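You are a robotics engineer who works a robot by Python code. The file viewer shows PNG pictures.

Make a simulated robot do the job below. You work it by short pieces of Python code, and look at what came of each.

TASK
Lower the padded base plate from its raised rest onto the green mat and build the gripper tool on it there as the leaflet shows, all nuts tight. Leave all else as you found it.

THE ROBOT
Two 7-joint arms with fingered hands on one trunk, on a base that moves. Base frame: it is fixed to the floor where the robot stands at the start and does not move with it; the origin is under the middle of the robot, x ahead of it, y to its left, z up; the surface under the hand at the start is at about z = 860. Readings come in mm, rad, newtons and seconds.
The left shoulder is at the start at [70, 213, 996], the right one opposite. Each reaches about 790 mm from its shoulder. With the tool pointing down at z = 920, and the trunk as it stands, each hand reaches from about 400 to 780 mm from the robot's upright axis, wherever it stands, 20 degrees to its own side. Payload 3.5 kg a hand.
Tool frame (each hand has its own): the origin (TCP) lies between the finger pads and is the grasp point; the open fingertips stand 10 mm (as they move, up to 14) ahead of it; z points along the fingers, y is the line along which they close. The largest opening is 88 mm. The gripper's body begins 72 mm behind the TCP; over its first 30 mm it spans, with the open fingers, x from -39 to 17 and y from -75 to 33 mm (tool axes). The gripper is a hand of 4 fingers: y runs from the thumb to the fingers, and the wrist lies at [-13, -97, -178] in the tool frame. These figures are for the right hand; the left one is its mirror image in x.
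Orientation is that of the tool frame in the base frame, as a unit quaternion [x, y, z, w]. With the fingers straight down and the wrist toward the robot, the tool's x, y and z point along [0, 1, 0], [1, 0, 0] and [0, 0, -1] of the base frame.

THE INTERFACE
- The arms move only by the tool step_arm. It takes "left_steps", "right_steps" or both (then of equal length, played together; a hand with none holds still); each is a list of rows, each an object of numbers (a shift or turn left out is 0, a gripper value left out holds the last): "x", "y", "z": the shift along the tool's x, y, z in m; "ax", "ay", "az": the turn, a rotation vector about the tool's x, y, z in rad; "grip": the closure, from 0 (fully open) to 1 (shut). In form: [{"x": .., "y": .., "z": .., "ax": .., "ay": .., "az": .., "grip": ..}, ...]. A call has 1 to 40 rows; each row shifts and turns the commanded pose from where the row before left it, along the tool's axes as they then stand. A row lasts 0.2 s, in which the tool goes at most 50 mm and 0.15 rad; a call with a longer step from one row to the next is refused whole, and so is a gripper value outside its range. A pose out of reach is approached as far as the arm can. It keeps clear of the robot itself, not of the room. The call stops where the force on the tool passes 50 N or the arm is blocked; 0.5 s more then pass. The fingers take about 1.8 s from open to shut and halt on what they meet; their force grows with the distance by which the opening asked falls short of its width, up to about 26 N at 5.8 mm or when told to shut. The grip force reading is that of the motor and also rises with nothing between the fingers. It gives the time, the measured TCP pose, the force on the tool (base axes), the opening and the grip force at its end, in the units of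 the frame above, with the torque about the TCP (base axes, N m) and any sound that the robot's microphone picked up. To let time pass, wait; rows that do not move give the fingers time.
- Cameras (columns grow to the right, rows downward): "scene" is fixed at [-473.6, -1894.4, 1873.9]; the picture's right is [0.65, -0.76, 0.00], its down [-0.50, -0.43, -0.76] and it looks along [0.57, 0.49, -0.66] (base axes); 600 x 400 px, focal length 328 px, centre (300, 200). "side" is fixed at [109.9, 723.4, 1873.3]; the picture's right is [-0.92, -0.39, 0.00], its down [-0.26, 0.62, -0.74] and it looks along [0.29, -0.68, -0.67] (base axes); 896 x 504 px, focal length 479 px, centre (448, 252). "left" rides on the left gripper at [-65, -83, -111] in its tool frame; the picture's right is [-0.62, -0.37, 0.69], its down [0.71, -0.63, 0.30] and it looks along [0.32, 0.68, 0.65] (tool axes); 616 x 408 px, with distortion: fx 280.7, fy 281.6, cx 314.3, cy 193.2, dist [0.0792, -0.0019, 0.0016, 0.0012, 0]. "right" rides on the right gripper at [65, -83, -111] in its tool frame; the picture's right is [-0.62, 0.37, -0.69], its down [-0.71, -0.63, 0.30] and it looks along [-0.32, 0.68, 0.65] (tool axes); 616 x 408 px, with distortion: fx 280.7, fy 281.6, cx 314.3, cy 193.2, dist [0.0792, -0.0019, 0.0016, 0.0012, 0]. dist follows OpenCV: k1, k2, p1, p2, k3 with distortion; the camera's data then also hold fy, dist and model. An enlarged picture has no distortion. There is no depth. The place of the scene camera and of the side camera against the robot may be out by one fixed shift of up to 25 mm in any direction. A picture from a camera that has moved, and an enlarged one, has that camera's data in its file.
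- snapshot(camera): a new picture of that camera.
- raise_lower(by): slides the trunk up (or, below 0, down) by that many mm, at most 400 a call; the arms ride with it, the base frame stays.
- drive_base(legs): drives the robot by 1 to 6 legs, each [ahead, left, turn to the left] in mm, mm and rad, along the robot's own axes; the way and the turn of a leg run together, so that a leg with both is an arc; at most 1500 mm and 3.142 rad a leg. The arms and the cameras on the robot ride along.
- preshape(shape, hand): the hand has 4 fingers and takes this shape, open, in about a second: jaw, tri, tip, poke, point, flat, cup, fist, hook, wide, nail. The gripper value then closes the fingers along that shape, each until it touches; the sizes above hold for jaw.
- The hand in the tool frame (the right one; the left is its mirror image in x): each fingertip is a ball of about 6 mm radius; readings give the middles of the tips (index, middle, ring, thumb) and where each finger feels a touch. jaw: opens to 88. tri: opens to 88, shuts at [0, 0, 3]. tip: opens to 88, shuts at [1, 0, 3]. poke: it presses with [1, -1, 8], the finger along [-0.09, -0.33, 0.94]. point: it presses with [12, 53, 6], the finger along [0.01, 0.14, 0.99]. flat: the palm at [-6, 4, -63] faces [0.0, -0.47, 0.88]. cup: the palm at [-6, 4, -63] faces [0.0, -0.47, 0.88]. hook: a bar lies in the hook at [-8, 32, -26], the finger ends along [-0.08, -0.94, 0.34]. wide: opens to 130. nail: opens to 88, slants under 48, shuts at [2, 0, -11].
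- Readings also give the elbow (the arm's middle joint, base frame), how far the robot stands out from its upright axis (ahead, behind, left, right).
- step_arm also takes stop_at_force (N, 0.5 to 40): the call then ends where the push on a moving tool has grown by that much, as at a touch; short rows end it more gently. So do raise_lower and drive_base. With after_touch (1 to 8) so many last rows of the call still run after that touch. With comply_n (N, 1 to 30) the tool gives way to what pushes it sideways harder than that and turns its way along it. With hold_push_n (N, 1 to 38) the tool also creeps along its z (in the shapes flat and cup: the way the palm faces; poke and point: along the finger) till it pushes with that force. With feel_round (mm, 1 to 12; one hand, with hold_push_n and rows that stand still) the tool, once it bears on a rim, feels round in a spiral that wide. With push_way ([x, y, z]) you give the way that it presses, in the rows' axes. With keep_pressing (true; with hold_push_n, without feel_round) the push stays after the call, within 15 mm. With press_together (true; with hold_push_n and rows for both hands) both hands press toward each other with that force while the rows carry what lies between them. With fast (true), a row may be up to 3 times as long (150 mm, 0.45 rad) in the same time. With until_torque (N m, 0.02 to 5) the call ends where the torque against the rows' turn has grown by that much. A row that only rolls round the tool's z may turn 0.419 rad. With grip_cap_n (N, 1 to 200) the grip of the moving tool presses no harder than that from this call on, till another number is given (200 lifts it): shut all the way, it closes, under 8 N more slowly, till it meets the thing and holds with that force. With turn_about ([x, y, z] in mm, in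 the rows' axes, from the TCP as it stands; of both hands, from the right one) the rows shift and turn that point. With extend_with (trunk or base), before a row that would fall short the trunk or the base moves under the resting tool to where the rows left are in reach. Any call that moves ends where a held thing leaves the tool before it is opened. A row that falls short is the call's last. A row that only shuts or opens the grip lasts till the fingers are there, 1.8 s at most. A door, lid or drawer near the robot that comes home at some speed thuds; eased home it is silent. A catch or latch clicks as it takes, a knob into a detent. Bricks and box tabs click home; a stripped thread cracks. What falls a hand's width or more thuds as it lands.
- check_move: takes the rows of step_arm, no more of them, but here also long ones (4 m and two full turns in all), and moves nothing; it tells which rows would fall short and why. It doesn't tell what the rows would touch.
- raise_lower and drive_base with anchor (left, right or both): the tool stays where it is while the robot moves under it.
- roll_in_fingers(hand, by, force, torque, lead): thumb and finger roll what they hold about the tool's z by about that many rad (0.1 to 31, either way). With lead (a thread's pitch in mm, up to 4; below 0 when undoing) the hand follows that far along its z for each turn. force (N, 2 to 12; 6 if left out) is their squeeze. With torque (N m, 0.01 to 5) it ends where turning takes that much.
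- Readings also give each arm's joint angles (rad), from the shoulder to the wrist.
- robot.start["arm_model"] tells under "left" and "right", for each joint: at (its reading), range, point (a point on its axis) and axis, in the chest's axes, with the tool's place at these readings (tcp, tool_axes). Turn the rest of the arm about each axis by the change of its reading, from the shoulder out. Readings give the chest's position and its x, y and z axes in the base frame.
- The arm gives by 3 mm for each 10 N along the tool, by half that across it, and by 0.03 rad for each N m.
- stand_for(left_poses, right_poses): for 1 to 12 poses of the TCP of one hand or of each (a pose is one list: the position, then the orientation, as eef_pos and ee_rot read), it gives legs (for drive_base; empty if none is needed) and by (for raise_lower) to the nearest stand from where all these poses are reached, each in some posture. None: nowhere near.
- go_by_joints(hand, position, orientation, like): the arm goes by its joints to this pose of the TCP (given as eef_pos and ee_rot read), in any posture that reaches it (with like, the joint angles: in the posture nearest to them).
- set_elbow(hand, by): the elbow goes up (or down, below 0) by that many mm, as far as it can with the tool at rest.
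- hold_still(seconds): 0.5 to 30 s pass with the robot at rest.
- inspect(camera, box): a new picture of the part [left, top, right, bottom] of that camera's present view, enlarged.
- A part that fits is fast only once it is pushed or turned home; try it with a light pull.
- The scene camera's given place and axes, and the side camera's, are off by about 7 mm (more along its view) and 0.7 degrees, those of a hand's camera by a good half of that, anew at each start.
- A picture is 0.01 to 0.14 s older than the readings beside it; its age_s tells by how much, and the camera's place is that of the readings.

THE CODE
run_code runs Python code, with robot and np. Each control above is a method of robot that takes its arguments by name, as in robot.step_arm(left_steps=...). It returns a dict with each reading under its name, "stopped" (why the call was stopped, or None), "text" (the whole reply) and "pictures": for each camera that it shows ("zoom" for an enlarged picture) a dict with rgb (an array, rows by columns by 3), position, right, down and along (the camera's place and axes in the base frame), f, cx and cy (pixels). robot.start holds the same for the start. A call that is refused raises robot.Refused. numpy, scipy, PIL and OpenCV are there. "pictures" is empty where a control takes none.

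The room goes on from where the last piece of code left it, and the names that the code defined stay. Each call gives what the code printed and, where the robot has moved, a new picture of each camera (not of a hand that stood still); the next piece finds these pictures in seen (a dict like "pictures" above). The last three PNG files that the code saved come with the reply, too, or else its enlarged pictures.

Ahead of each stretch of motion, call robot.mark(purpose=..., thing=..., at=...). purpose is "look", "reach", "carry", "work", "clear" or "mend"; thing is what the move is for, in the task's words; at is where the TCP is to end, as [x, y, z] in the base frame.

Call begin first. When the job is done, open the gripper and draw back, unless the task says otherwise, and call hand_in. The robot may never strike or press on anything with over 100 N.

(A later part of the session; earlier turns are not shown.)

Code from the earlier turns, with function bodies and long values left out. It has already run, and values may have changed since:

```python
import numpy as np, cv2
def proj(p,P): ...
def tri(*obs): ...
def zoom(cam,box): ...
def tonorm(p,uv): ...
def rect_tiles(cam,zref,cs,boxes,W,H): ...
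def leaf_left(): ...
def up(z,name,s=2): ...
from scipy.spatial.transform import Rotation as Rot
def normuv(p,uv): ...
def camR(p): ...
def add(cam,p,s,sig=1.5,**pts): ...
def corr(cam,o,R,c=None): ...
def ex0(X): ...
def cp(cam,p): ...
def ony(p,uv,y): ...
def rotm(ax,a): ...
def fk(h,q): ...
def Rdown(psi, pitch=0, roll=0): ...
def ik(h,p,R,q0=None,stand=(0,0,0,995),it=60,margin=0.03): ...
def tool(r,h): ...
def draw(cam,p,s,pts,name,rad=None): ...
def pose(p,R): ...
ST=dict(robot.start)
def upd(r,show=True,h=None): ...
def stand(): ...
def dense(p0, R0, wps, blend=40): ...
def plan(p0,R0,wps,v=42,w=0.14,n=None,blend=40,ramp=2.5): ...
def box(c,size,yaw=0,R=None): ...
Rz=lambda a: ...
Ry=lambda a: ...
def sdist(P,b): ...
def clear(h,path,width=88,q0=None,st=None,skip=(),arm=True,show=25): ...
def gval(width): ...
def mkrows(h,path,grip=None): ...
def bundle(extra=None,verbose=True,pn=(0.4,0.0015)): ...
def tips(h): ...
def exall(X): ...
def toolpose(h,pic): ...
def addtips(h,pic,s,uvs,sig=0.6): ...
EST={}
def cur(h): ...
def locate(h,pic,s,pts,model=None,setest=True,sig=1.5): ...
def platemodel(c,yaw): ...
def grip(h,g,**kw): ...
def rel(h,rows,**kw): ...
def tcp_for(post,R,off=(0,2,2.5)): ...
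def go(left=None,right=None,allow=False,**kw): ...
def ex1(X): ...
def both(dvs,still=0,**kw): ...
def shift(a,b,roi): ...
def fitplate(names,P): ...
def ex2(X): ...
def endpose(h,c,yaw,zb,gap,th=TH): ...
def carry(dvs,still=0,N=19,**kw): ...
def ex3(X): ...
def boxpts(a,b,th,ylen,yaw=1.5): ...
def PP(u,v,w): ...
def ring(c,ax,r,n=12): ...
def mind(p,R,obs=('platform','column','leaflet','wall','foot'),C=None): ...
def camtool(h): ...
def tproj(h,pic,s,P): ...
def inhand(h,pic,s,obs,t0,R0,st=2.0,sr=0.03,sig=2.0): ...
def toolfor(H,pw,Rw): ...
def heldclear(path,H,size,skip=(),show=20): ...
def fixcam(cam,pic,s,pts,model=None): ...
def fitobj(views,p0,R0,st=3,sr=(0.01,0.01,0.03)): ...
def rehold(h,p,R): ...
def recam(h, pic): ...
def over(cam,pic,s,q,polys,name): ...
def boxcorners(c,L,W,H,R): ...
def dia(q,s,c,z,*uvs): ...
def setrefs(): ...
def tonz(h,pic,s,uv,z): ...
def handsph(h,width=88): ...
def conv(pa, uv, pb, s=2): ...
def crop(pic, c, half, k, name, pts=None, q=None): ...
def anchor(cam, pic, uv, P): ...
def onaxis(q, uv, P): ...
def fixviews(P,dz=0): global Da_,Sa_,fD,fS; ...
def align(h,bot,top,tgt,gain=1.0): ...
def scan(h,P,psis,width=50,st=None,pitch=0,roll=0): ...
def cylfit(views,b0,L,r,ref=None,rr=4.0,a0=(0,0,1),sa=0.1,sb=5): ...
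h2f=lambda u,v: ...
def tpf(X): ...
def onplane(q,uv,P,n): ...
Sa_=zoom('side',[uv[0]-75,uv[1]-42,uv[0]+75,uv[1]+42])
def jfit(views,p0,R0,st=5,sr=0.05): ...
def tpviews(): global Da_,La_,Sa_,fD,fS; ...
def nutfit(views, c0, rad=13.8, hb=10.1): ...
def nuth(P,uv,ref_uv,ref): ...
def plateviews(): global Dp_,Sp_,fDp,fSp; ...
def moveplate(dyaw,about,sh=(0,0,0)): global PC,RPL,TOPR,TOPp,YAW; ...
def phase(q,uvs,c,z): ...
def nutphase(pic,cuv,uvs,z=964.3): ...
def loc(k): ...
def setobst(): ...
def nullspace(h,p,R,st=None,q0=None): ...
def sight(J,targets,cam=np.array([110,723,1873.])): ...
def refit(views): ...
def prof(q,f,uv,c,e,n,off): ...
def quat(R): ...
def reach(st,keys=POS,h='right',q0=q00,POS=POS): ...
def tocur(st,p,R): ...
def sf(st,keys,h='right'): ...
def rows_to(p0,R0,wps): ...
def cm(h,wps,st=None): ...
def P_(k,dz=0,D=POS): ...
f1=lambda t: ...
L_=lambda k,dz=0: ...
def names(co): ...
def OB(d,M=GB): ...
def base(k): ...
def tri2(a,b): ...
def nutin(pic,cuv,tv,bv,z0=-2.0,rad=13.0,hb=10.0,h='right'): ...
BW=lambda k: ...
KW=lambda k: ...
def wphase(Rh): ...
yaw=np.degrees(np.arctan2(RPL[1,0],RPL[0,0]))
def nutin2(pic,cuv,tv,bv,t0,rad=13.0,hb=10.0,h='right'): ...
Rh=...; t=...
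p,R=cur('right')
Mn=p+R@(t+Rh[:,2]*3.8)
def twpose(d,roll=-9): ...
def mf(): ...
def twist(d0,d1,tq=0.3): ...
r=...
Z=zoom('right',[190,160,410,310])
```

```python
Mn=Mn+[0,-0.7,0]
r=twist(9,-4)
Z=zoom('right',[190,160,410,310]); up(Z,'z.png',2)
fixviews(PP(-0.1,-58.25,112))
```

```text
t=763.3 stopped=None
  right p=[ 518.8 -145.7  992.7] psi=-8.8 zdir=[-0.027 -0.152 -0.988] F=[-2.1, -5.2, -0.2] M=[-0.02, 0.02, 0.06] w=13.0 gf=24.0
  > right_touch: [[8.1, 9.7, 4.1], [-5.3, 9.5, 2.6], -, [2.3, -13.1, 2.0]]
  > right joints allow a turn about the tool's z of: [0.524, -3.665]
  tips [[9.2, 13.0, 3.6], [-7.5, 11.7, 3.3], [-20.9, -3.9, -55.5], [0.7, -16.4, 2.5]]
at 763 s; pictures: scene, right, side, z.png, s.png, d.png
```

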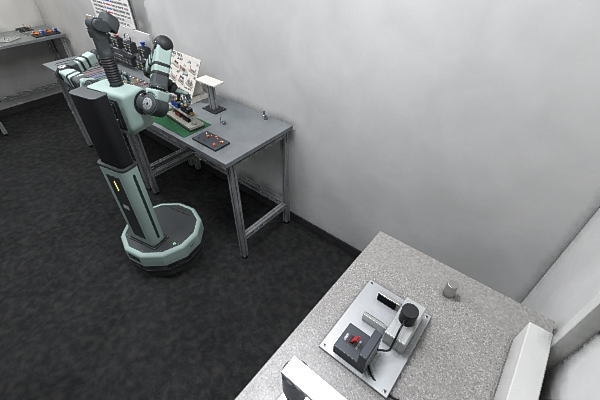

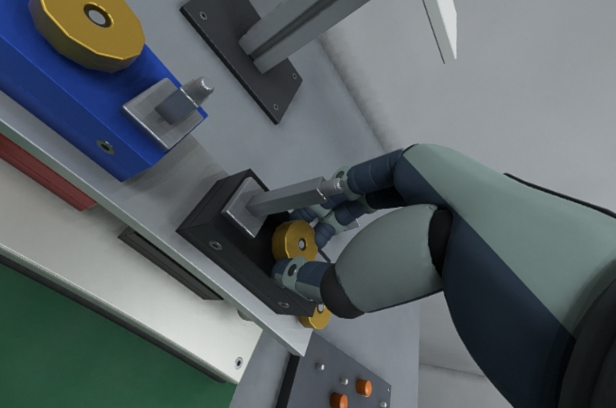

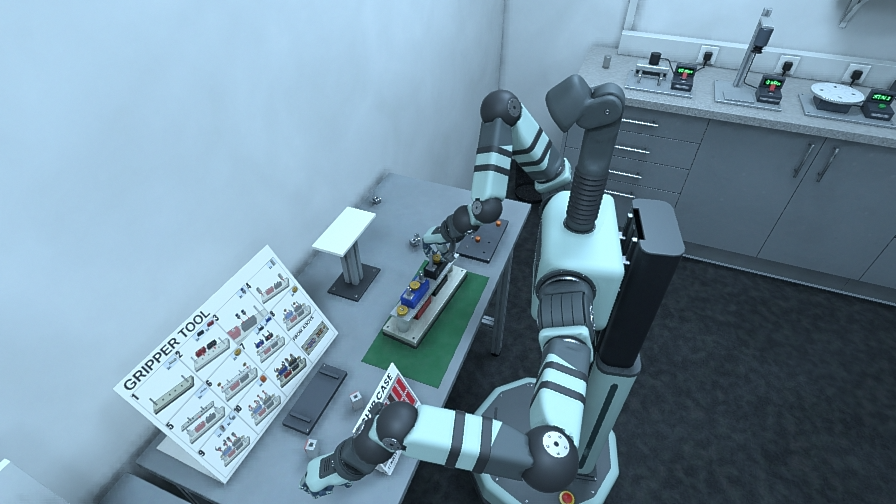

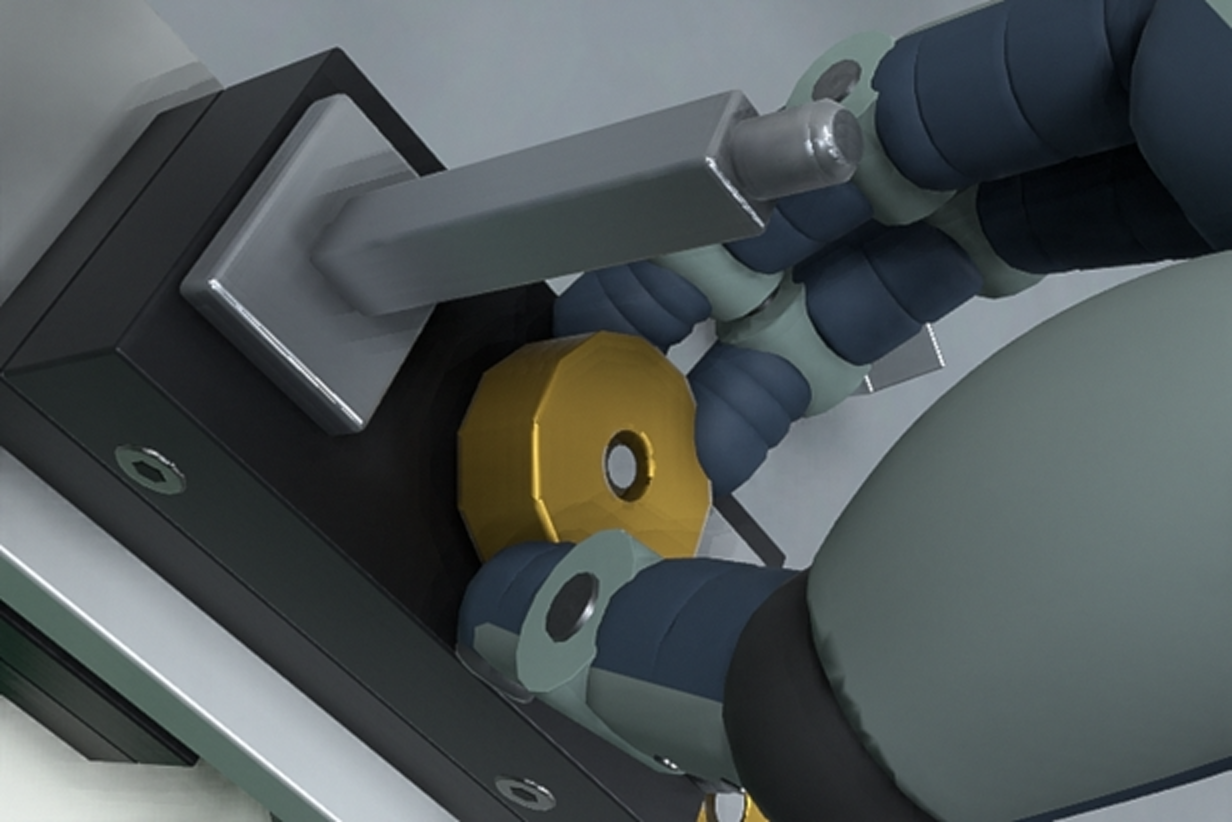

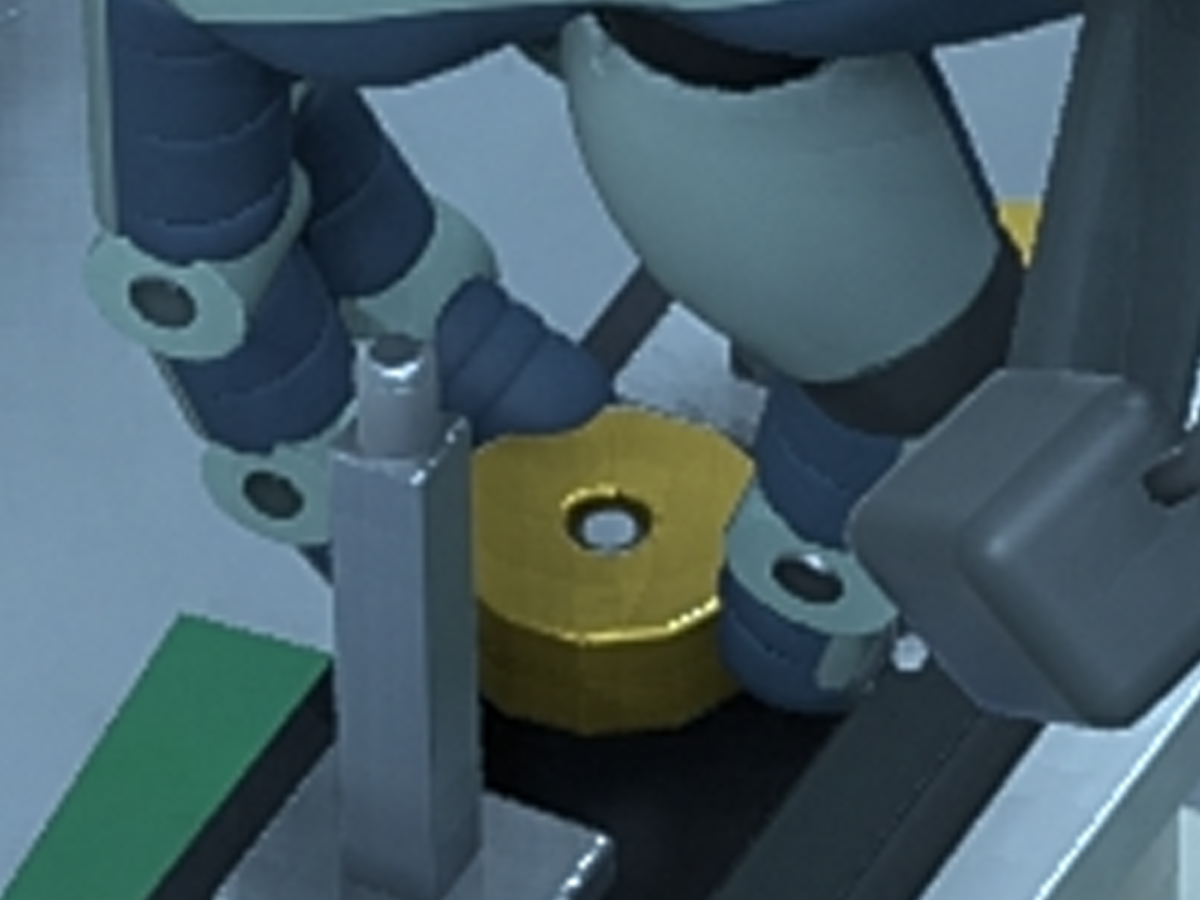

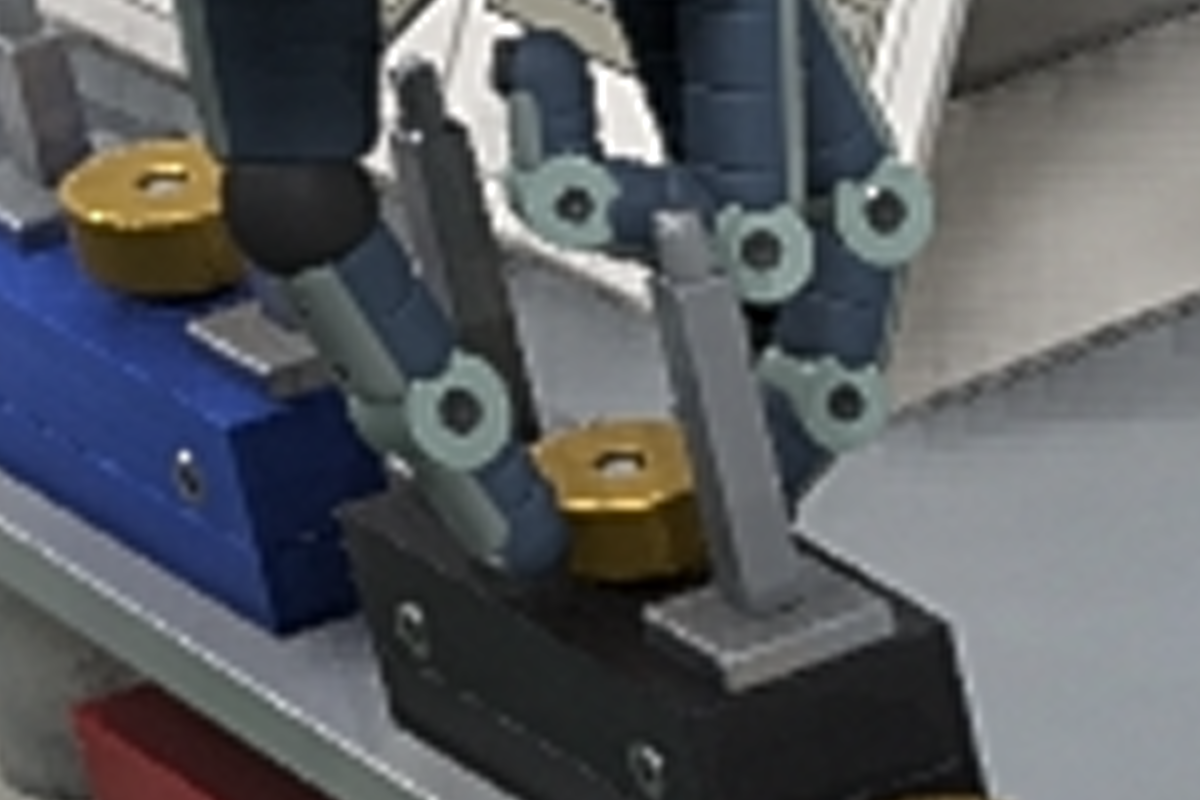

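```python
grip('right',gval(32))
Mn=Mn+[0,0.7,0]
go(right=[twpose(10),twpose(24)],w=0.12,blend=0.01)
Z=zoom('right',[190,160,410,310]); up(Z,'z.png',2)
```

```text
t=765.3 stopped=None
  right p=[ 518.8 -145.7  992. ] psi=-8.8 zdir=[-0.026 -0.154 -0.988] F=[0.0, -0.1, -0.1] M=[0.02, -0.01, 0.0] w=31.1 gf=0.1
  > left_mean force: [0.04, -0.06, 0.11]
  > right_mean force: [-0.01, -0.89, 0.21]
  > right joints allow a turn about the tool's z of: [0.524, -3.665]
  tips [[7.1, 22.1, 3.9], [-7.2, 22.4, 3.0], [-20.7, -6.1, -47.3], [-0.2, -23.1, 4.0]]
t=766.8 stopped=None
  right p=[ 519.3 -143.3  994.5] psi=19.1 zdir=[ 0.052 -0.15  -0.987] F=[0.1, 0.1, -0.3] M=[0.01, 0.0, -0.01] w=30.8 gf=0.0
  > right joints allow a turn about the tool's z of: [0.873, -3.142]
at 767 s; pictures: scene, right, side, z.png
```

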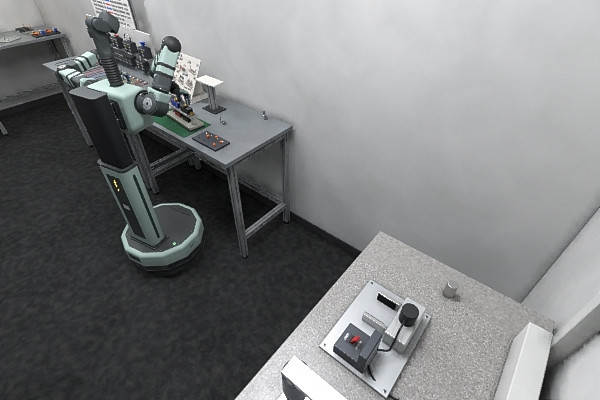

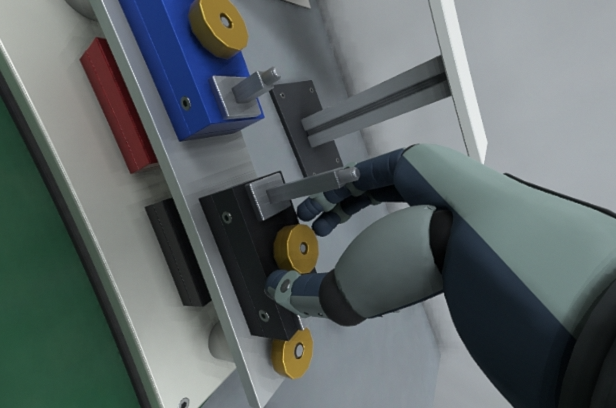

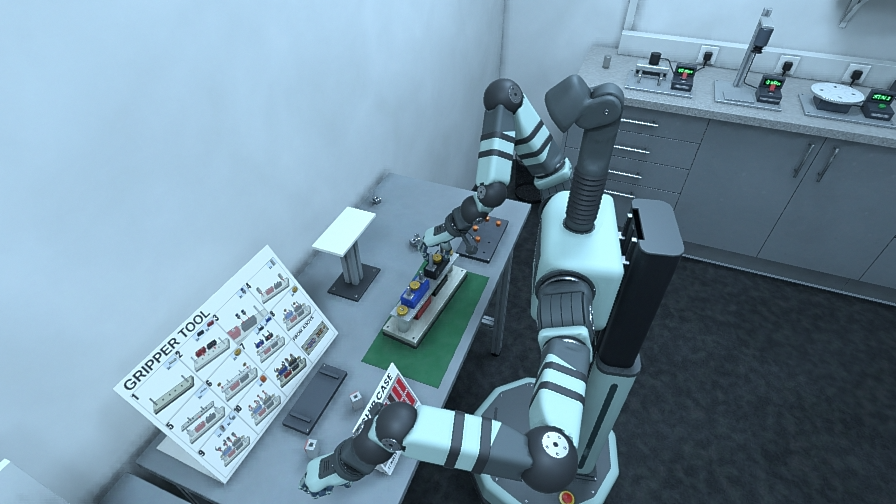

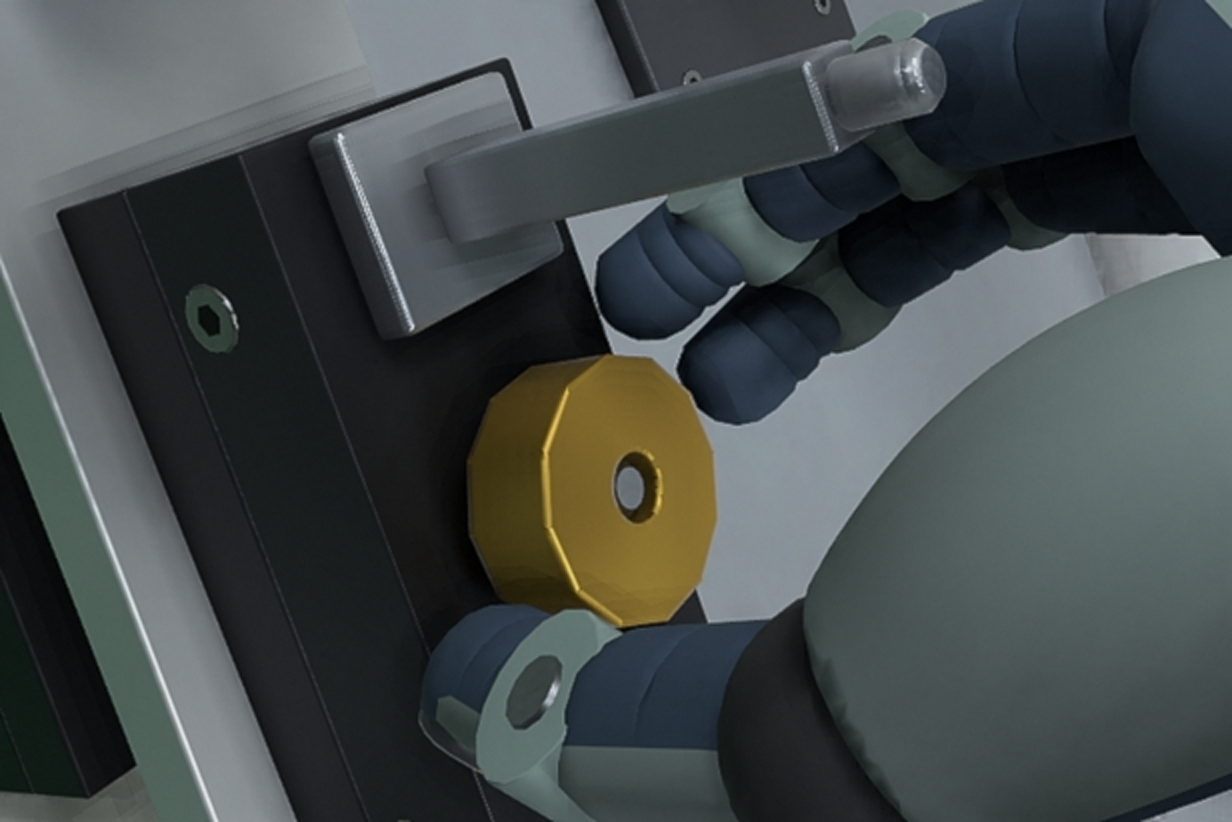

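```python
grip('right',gval(7),grip_cap_n=24)
Z0=zoom('right',[190,160,410,310]); up(Z0,'z0.png',2)
Mn=Mn+[0,-0.7,0]
r=twist(24,12,0.28)
Z=zoom('right',[190,160,410,310]); up(Z,'z.png',2)
fixviews(PP(-0.1,-58.25,112)); up(Z0,'z0.png',2); up(Z,'z.png',2)
```

```text
t=768.1 stopped=None
  right p=[ 517.8 -141.4  993.2] psi=19.1 zdir=[ 0.052 -0.15  -0.987] F=[-2.6, 0.8, -0.7] M=[0.0, 0.04, 0.07] w=14.6 gf=24.6
  > left_mean force: [0.16, 0.11, 0.16]
  > right_mean force: [-0.72, 0.79, 0.13]
  > right_touch: [[5.5, 10.4, 4.2], [-7.7, 11.2, 2.9], -, [1.0, -12.8, 3.6]]
  > right joints allow a turn about the tool's z of: [0.873, -3.142]
  tips [[6.7, 13.0, 3.4], [-8.6, 14.1, 2.6], [-20.9, -5.8, -50.0], [-0.4, -15.6, 2.0]]
t=770.0 stopped=None
  right p=[ 517.3 -141.7  992.6] psi=7.7 zdir=[ 0.017 -0.15  -0.989] F=[-0.9, 4.7, 1.0] M=[0.03, -0.03, 0.11] w=14.1 gf=24.0
  > right_touch: [[6.2, 10.7, 3.2], [-7.5, 11.1, 2.1], -, [-2.2, -10.9, 2.9]]
  > right joints allow a turn about the tool's z of: [0.873, -3.491]
  tips [[6.7, 13.0, 3.4], [-9.6, 13.7, 2.7], [-20.8, -2.9, -55.7], [-2.0, -14.7, 2.2]]
at 770 s; pictures: scene, right, side, d.png, z0.png, z.png
```

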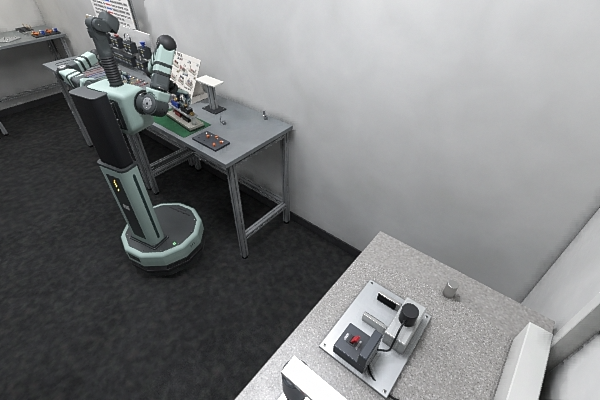

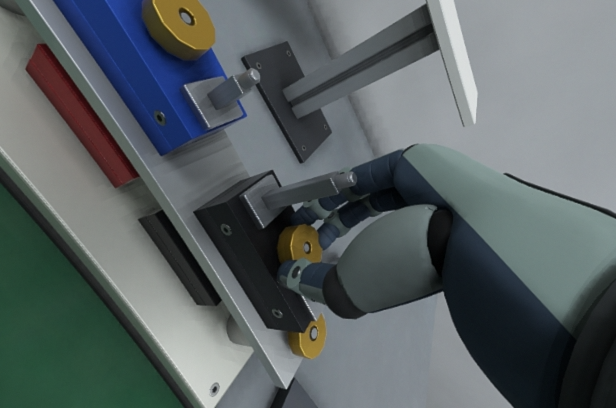

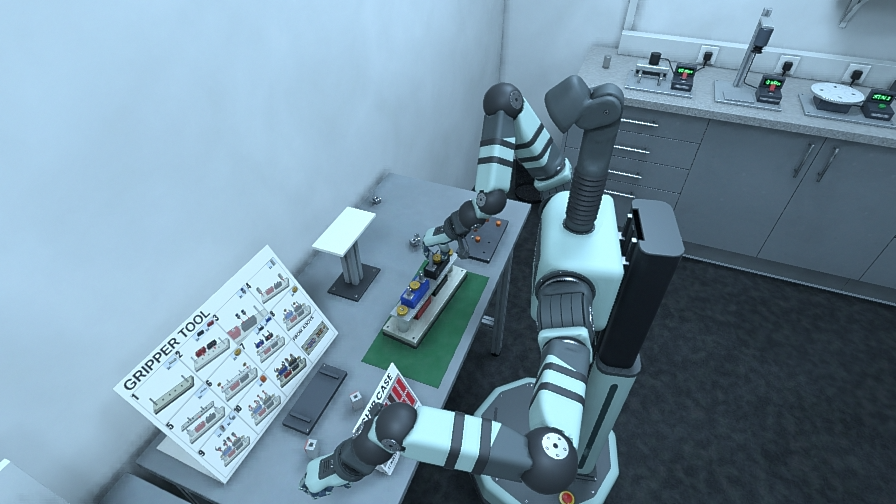

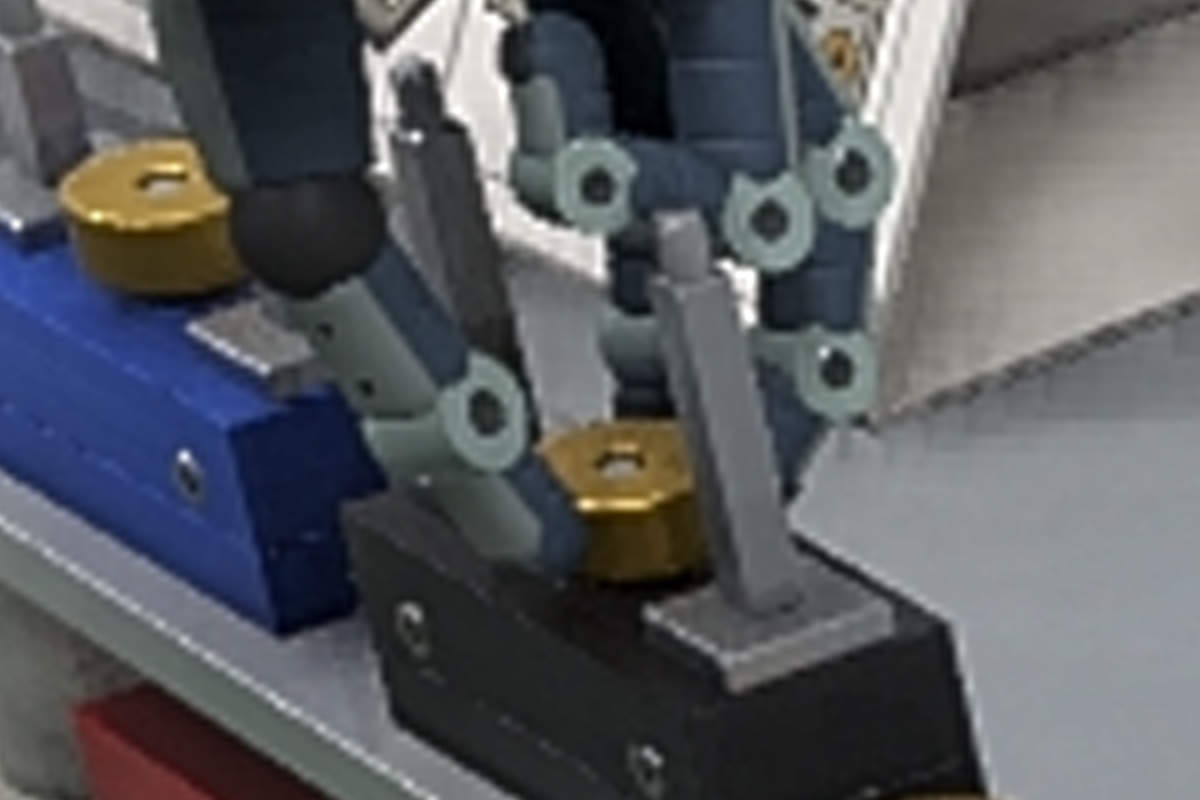

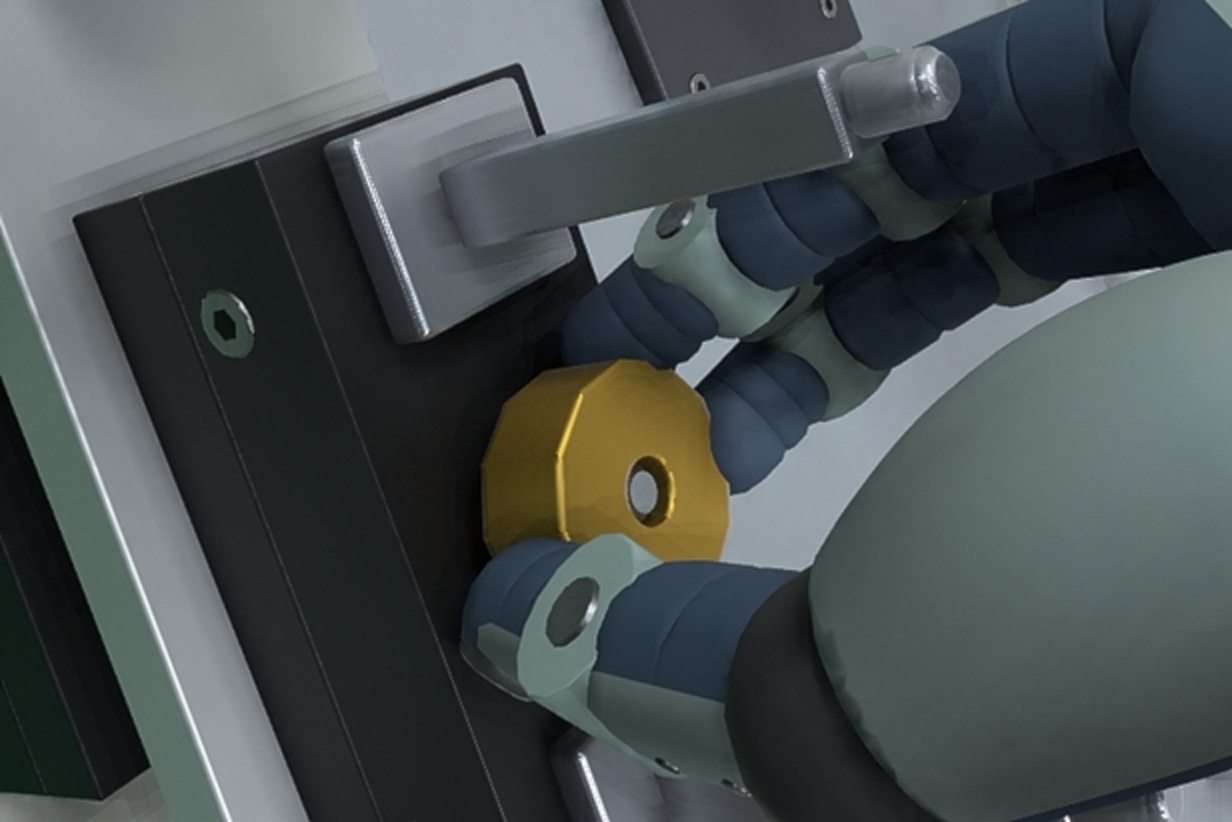

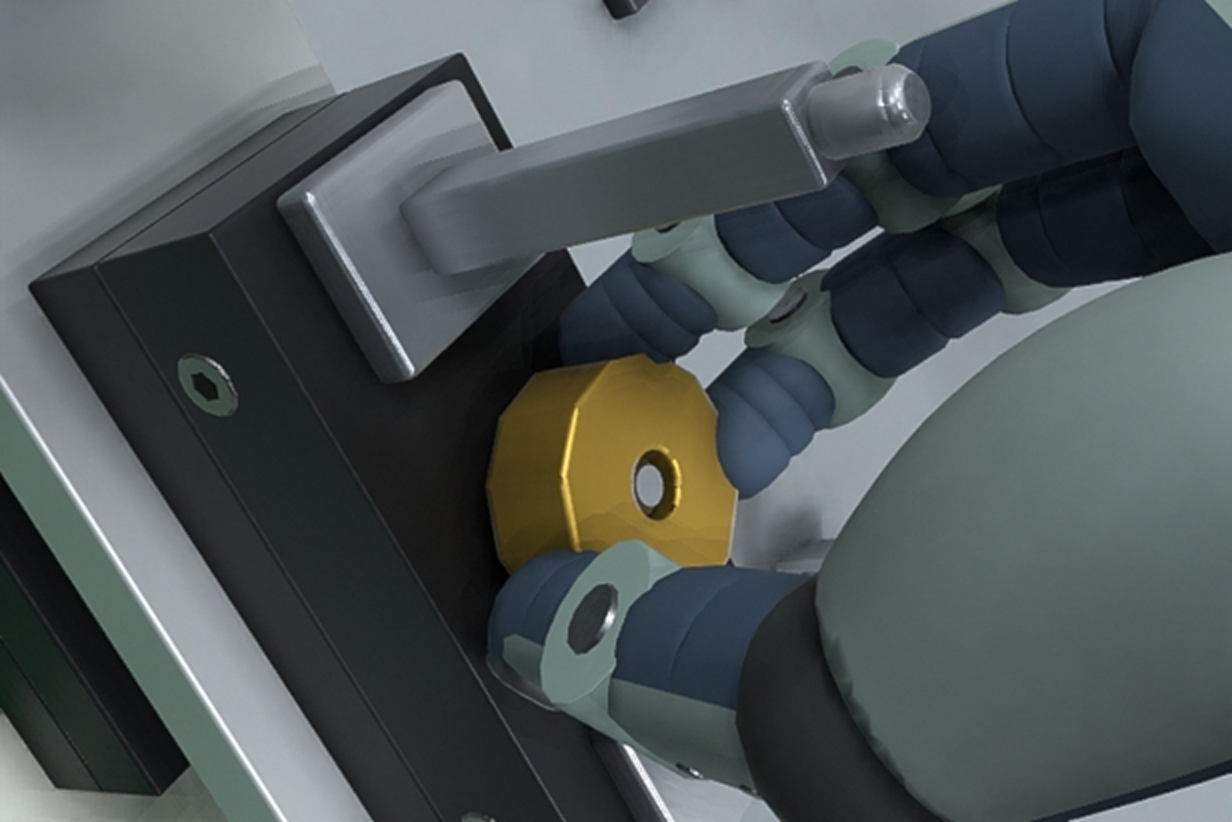

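```python
Mn=Mn+[0,-1.0,0]
r=twist(12,-3,0.2)
mf()
Z=zoom('right',[190,160,410,310]); 
fixviews(PP(-0.1,-58.25,112)); up(Z,'z.png',2)
```

```text
t=772.5 stopped=None
  right p=[ 517.8 -141.5  992.3] psi=-7.4 zdir=[-0.021 -0.146 -0.989] F=[-1.8, 5.6, -0.4] M=[0.04, 0.04, 0.27] w=14.2 gf=24.3
  > right_touch: [[2.1, 11.9, 2.5], [-9.4, 11.5, 3.1], -, [0.9, -11.3, 1.0]]
  > right joints allow a turn about the tool's z of: [0.698, -3.665]
  est reset [-2.3  4.9 -1.1]
  tips [[2.7, 11.9, 3.5], [-10.7, 13.2, 1.9], [-20.8, -2.9, -55.7], [2.3, -15.1, 1.8]]
   meanF [-2.45, 0.84, -0.15] M [0.0, 0.0, 0.03]
at 773 s; pictures: scene, right, side, s.png, d.png, z.png
```

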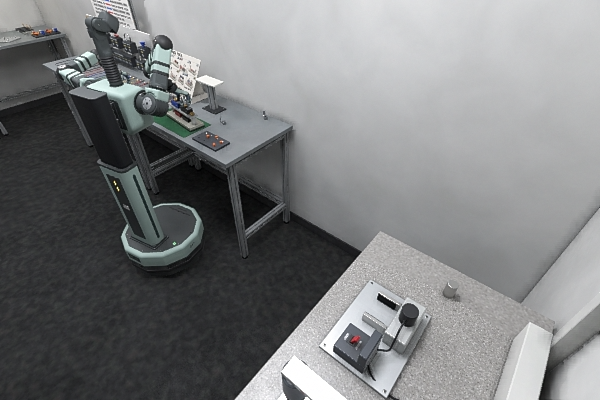

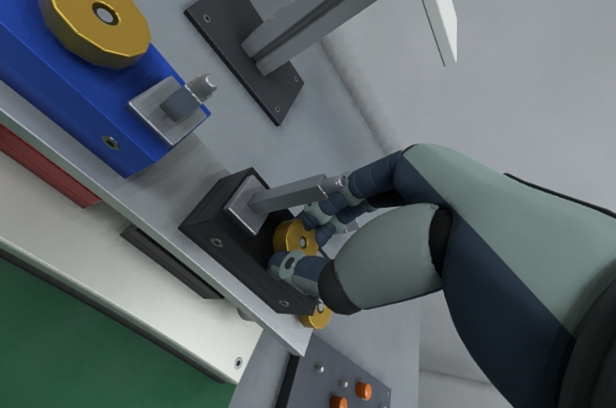

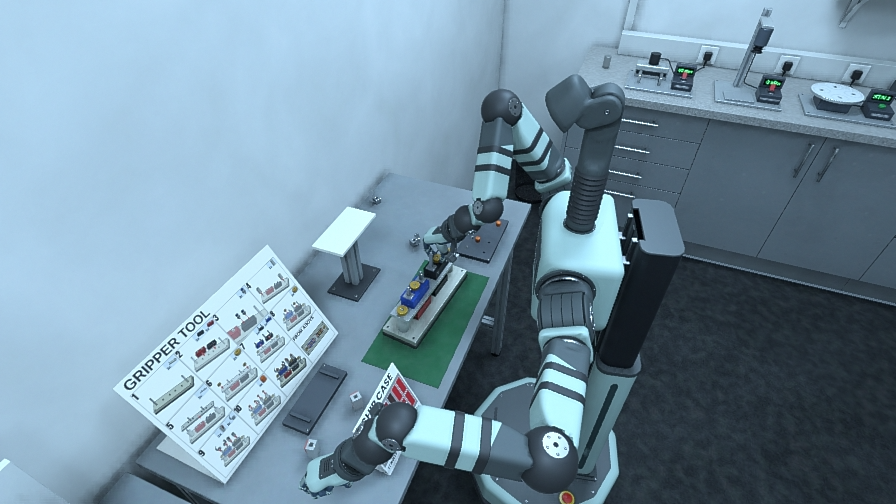

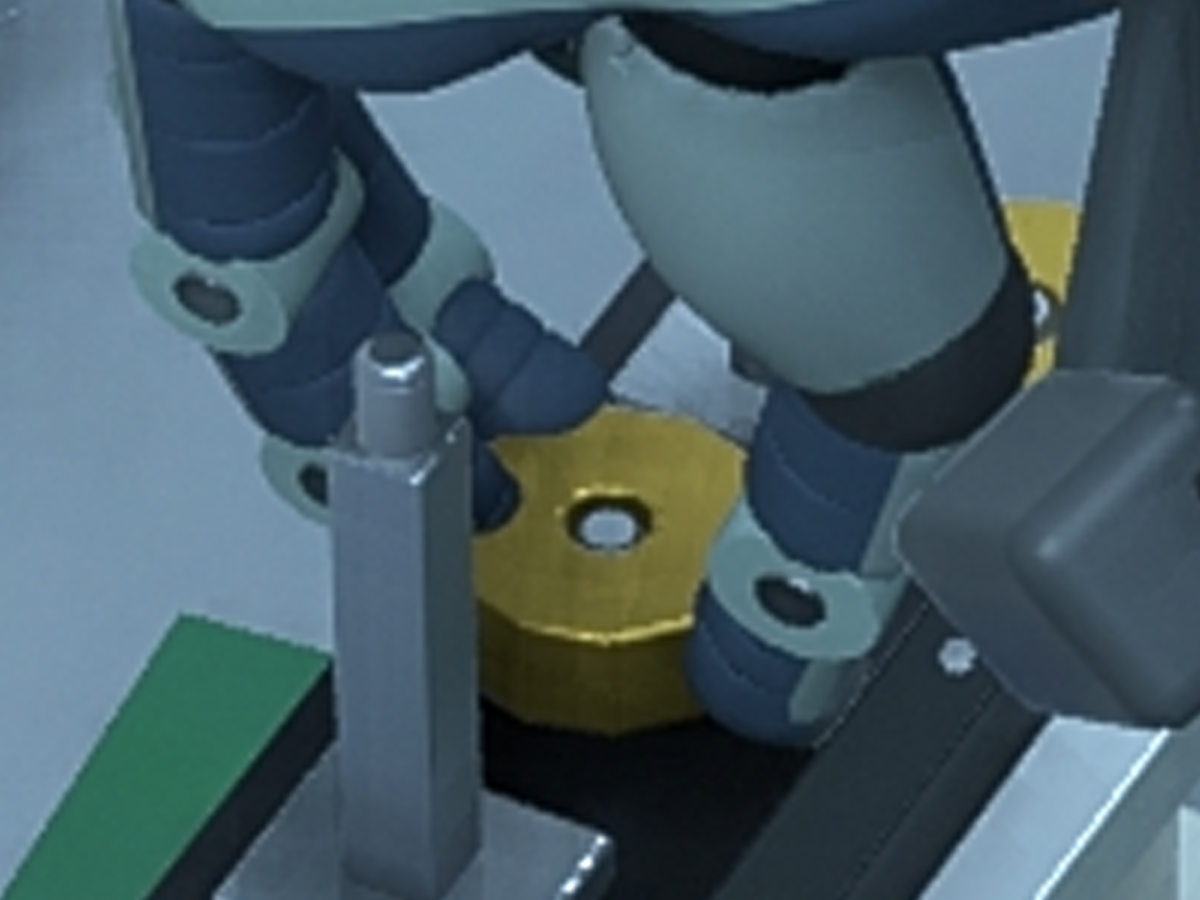

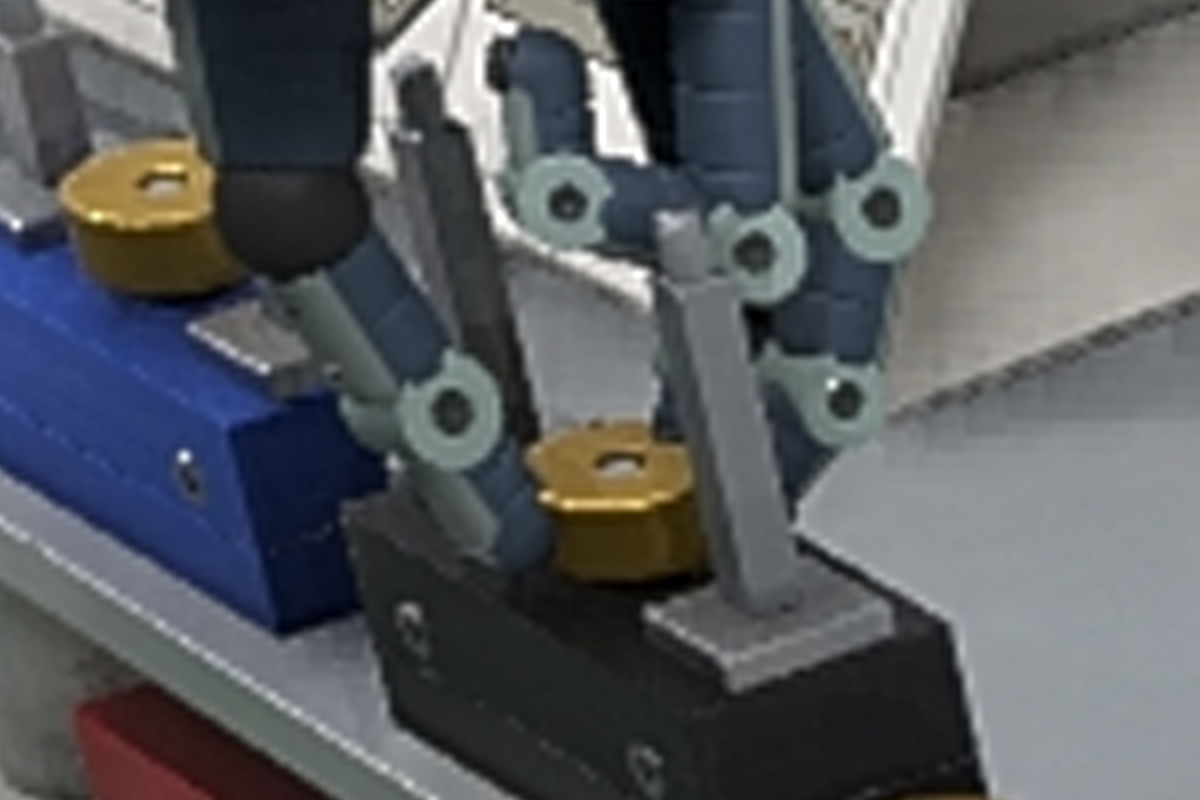

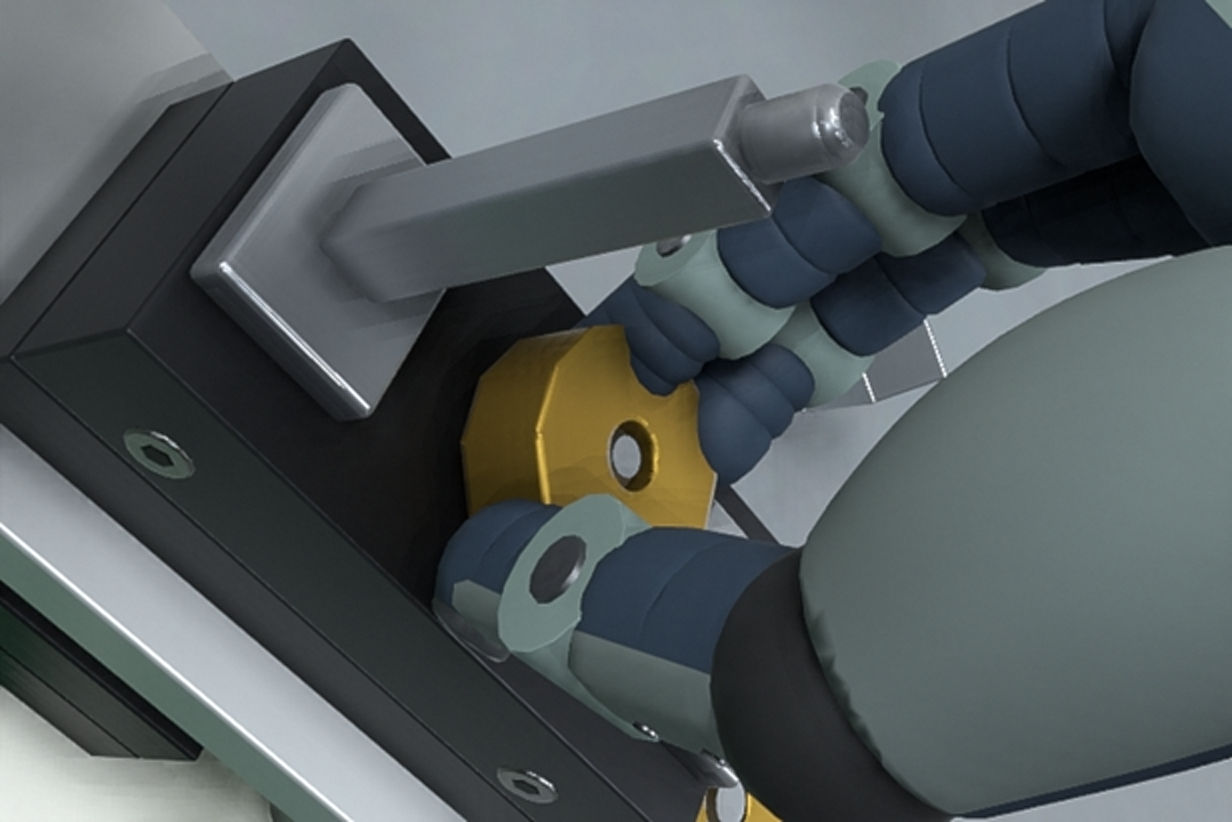

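```python
pc,Rc_=twpose(-3); EST['right']=(pc,Rc_)
grip('right',gval(32))
Mn=Mn+[0,1.0,0]
go(right=[twpose(10),twpose(24)],w=0.12,blend=0.01)
Z=zoom('right',[190,160,410,310]); up(Z,'z.png',2)
```

```text
t=774.5 stopped=None
  right p=[ 518.6 -145.1  993.1] psi=-7.8 zdir=[-0.021 -0.156 -0.988] F=[0.0, -0.1, 0.3] M=[-0.04, -0.01, 0.01] w=33.1 gf=0.0
  > left_mean force: [-0.05, 0.12, -0.07]
  > right_mean force: [-1.31, 0.21, -0.75]
  > right joints allow a turn about the tool's z of: [0.698, -3.665]
  tips [[6.6, 22.2, 2.6], [-6.8, 22.1, 3.0], [-21.1, -6.0, -47.2], [0.3, -22.7, 1.9]]
t=776.3 stopped=None
  right p=[ 517.5 -143.1  993.1] psi=19.1 zdir=[ 0.055 -0.149 -0.987] F=[0.6, -0.8, 0.7] M=[0.01, 0.02, 0.03] w=33.1 gf=0.0
  > right joints allow a turn about the tool's z of: [0.873, -3.142]
at 776 s; pictures: scene, right, side, z.png
```

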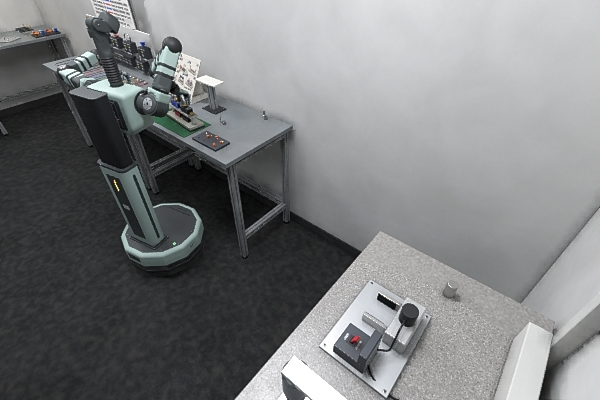

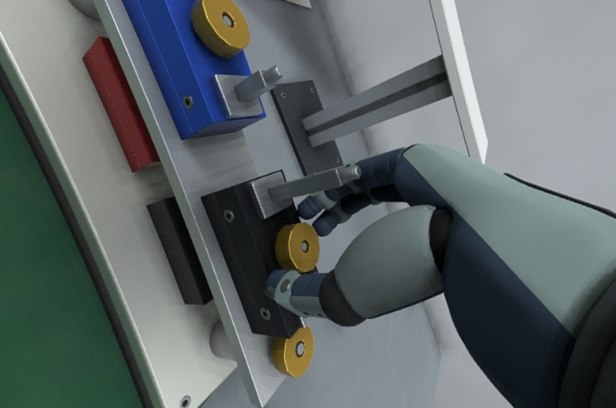

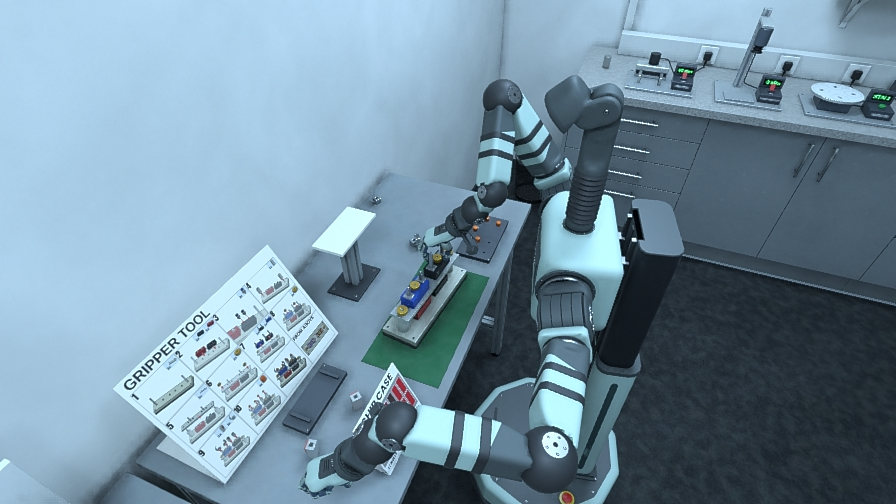

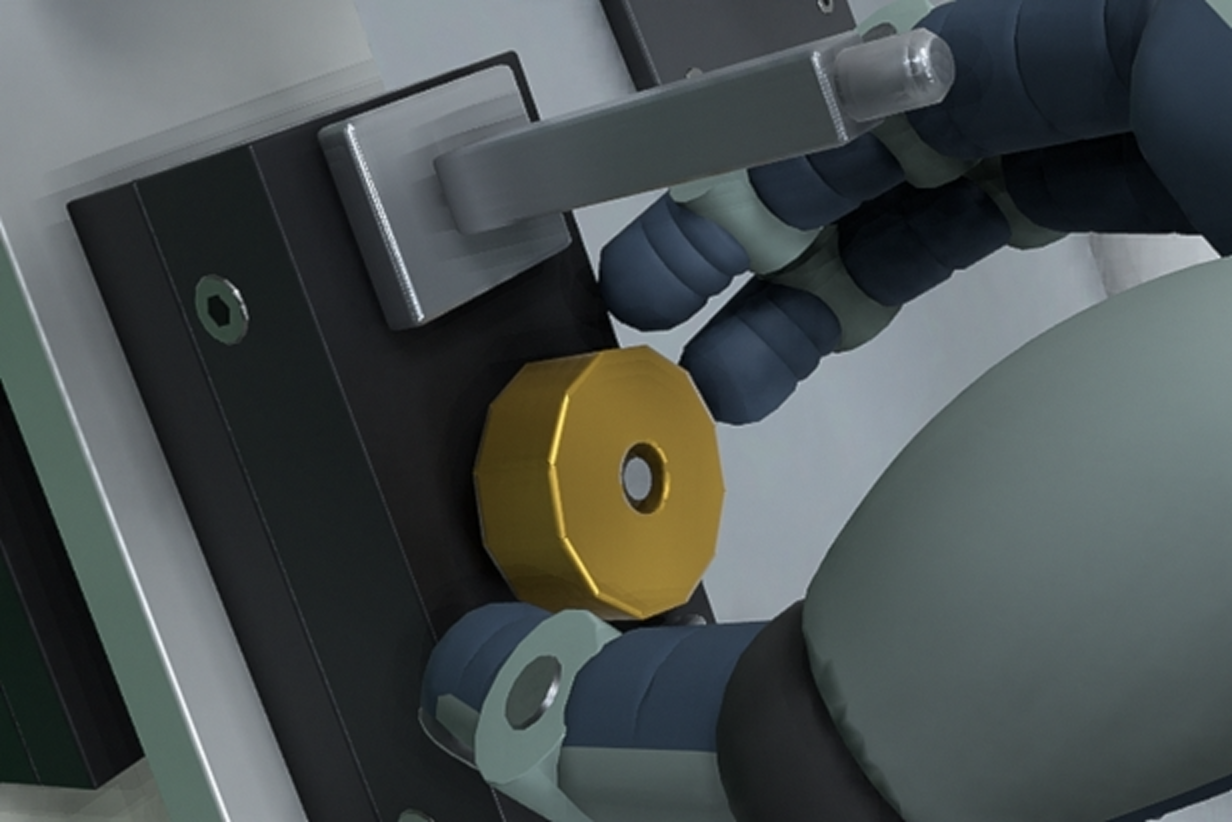

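```python
grip('right',gval(7),grip_cap_n=24)
Z0=zoom('right',[190,160,410,310])
r=twist(24,8,0.24)
Z=zoom('right',[190,160,410,310]); 
fixviews(PP(-0.1,-58.25,112)); up(Z0,'z0.png',2); up(Z,'z.png',2); fS=crop(Sa_,proj(cp('side',Sa_),PP(-0.1,-58.25,112)),(100,75),6,'s.png')
```

```text
t=777.6 stopped=None
  right p=[ 518.2 -143.3  991.2] psi=19.1 zdir=[ 0.052 -0.15  -0.987] F=[-1.1, -1.5, 0.3] M=[0.01, 0.01, -0.03] w=18.0 gf=24.0
  > left_mean force: [-0.15, -0.19, 0.06]
  > right_mean force: [-0.74, -0.51, 0.09]
  > right_touch: [[7.3, 12.3, 3.1], [-6.5, 11.4, 1.9], -, [-0.2, -11.2, 2.2]]
  > right joints allow a turn about the tool's z of: [0.873, -3.142]
  tips [[6.8, 14.6, 2.6], [-7.1, 13.9, 2.0], [-21.4, -6.2, -50.2], [-1.3, -14.9, 1.1]]
t=780.8 stopped=stopped in row 9 (right hand): the torque grew by the amount asked; the commanded pose is now the measured one
  right p=[ 518.5 -143.2  991. ] psi=4.3 zdir=[ 0.014 -0.155 -0.988] F=[-2.8, -1.0, 0.5] M=[0.01, 0.0, 0.27] w=16.2 gf=23.7
  > right_touch: [[6.2, 11.4, 3.8], [-5.8, 10.9, 1.5], -, [-1.2, -11.9, 1.2]]
  > right joints allow a turn about the tool's z of: [0.698, -3.491]
  > stopped in row 9 (right hand): the torque grew by the amount asked; the commanded pose is now the measured one
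  est reset [-1.5  2.  -2.4]
  tips [[8.0, 13.7, 2.0], [-7.1, 13.9, 2.0], [-20.9, -3.3, -56.0], [-1.8, -14.3, 2.1]]
at 781 s; pictures: scene, right, side, z0.png, z.png, s.png
```

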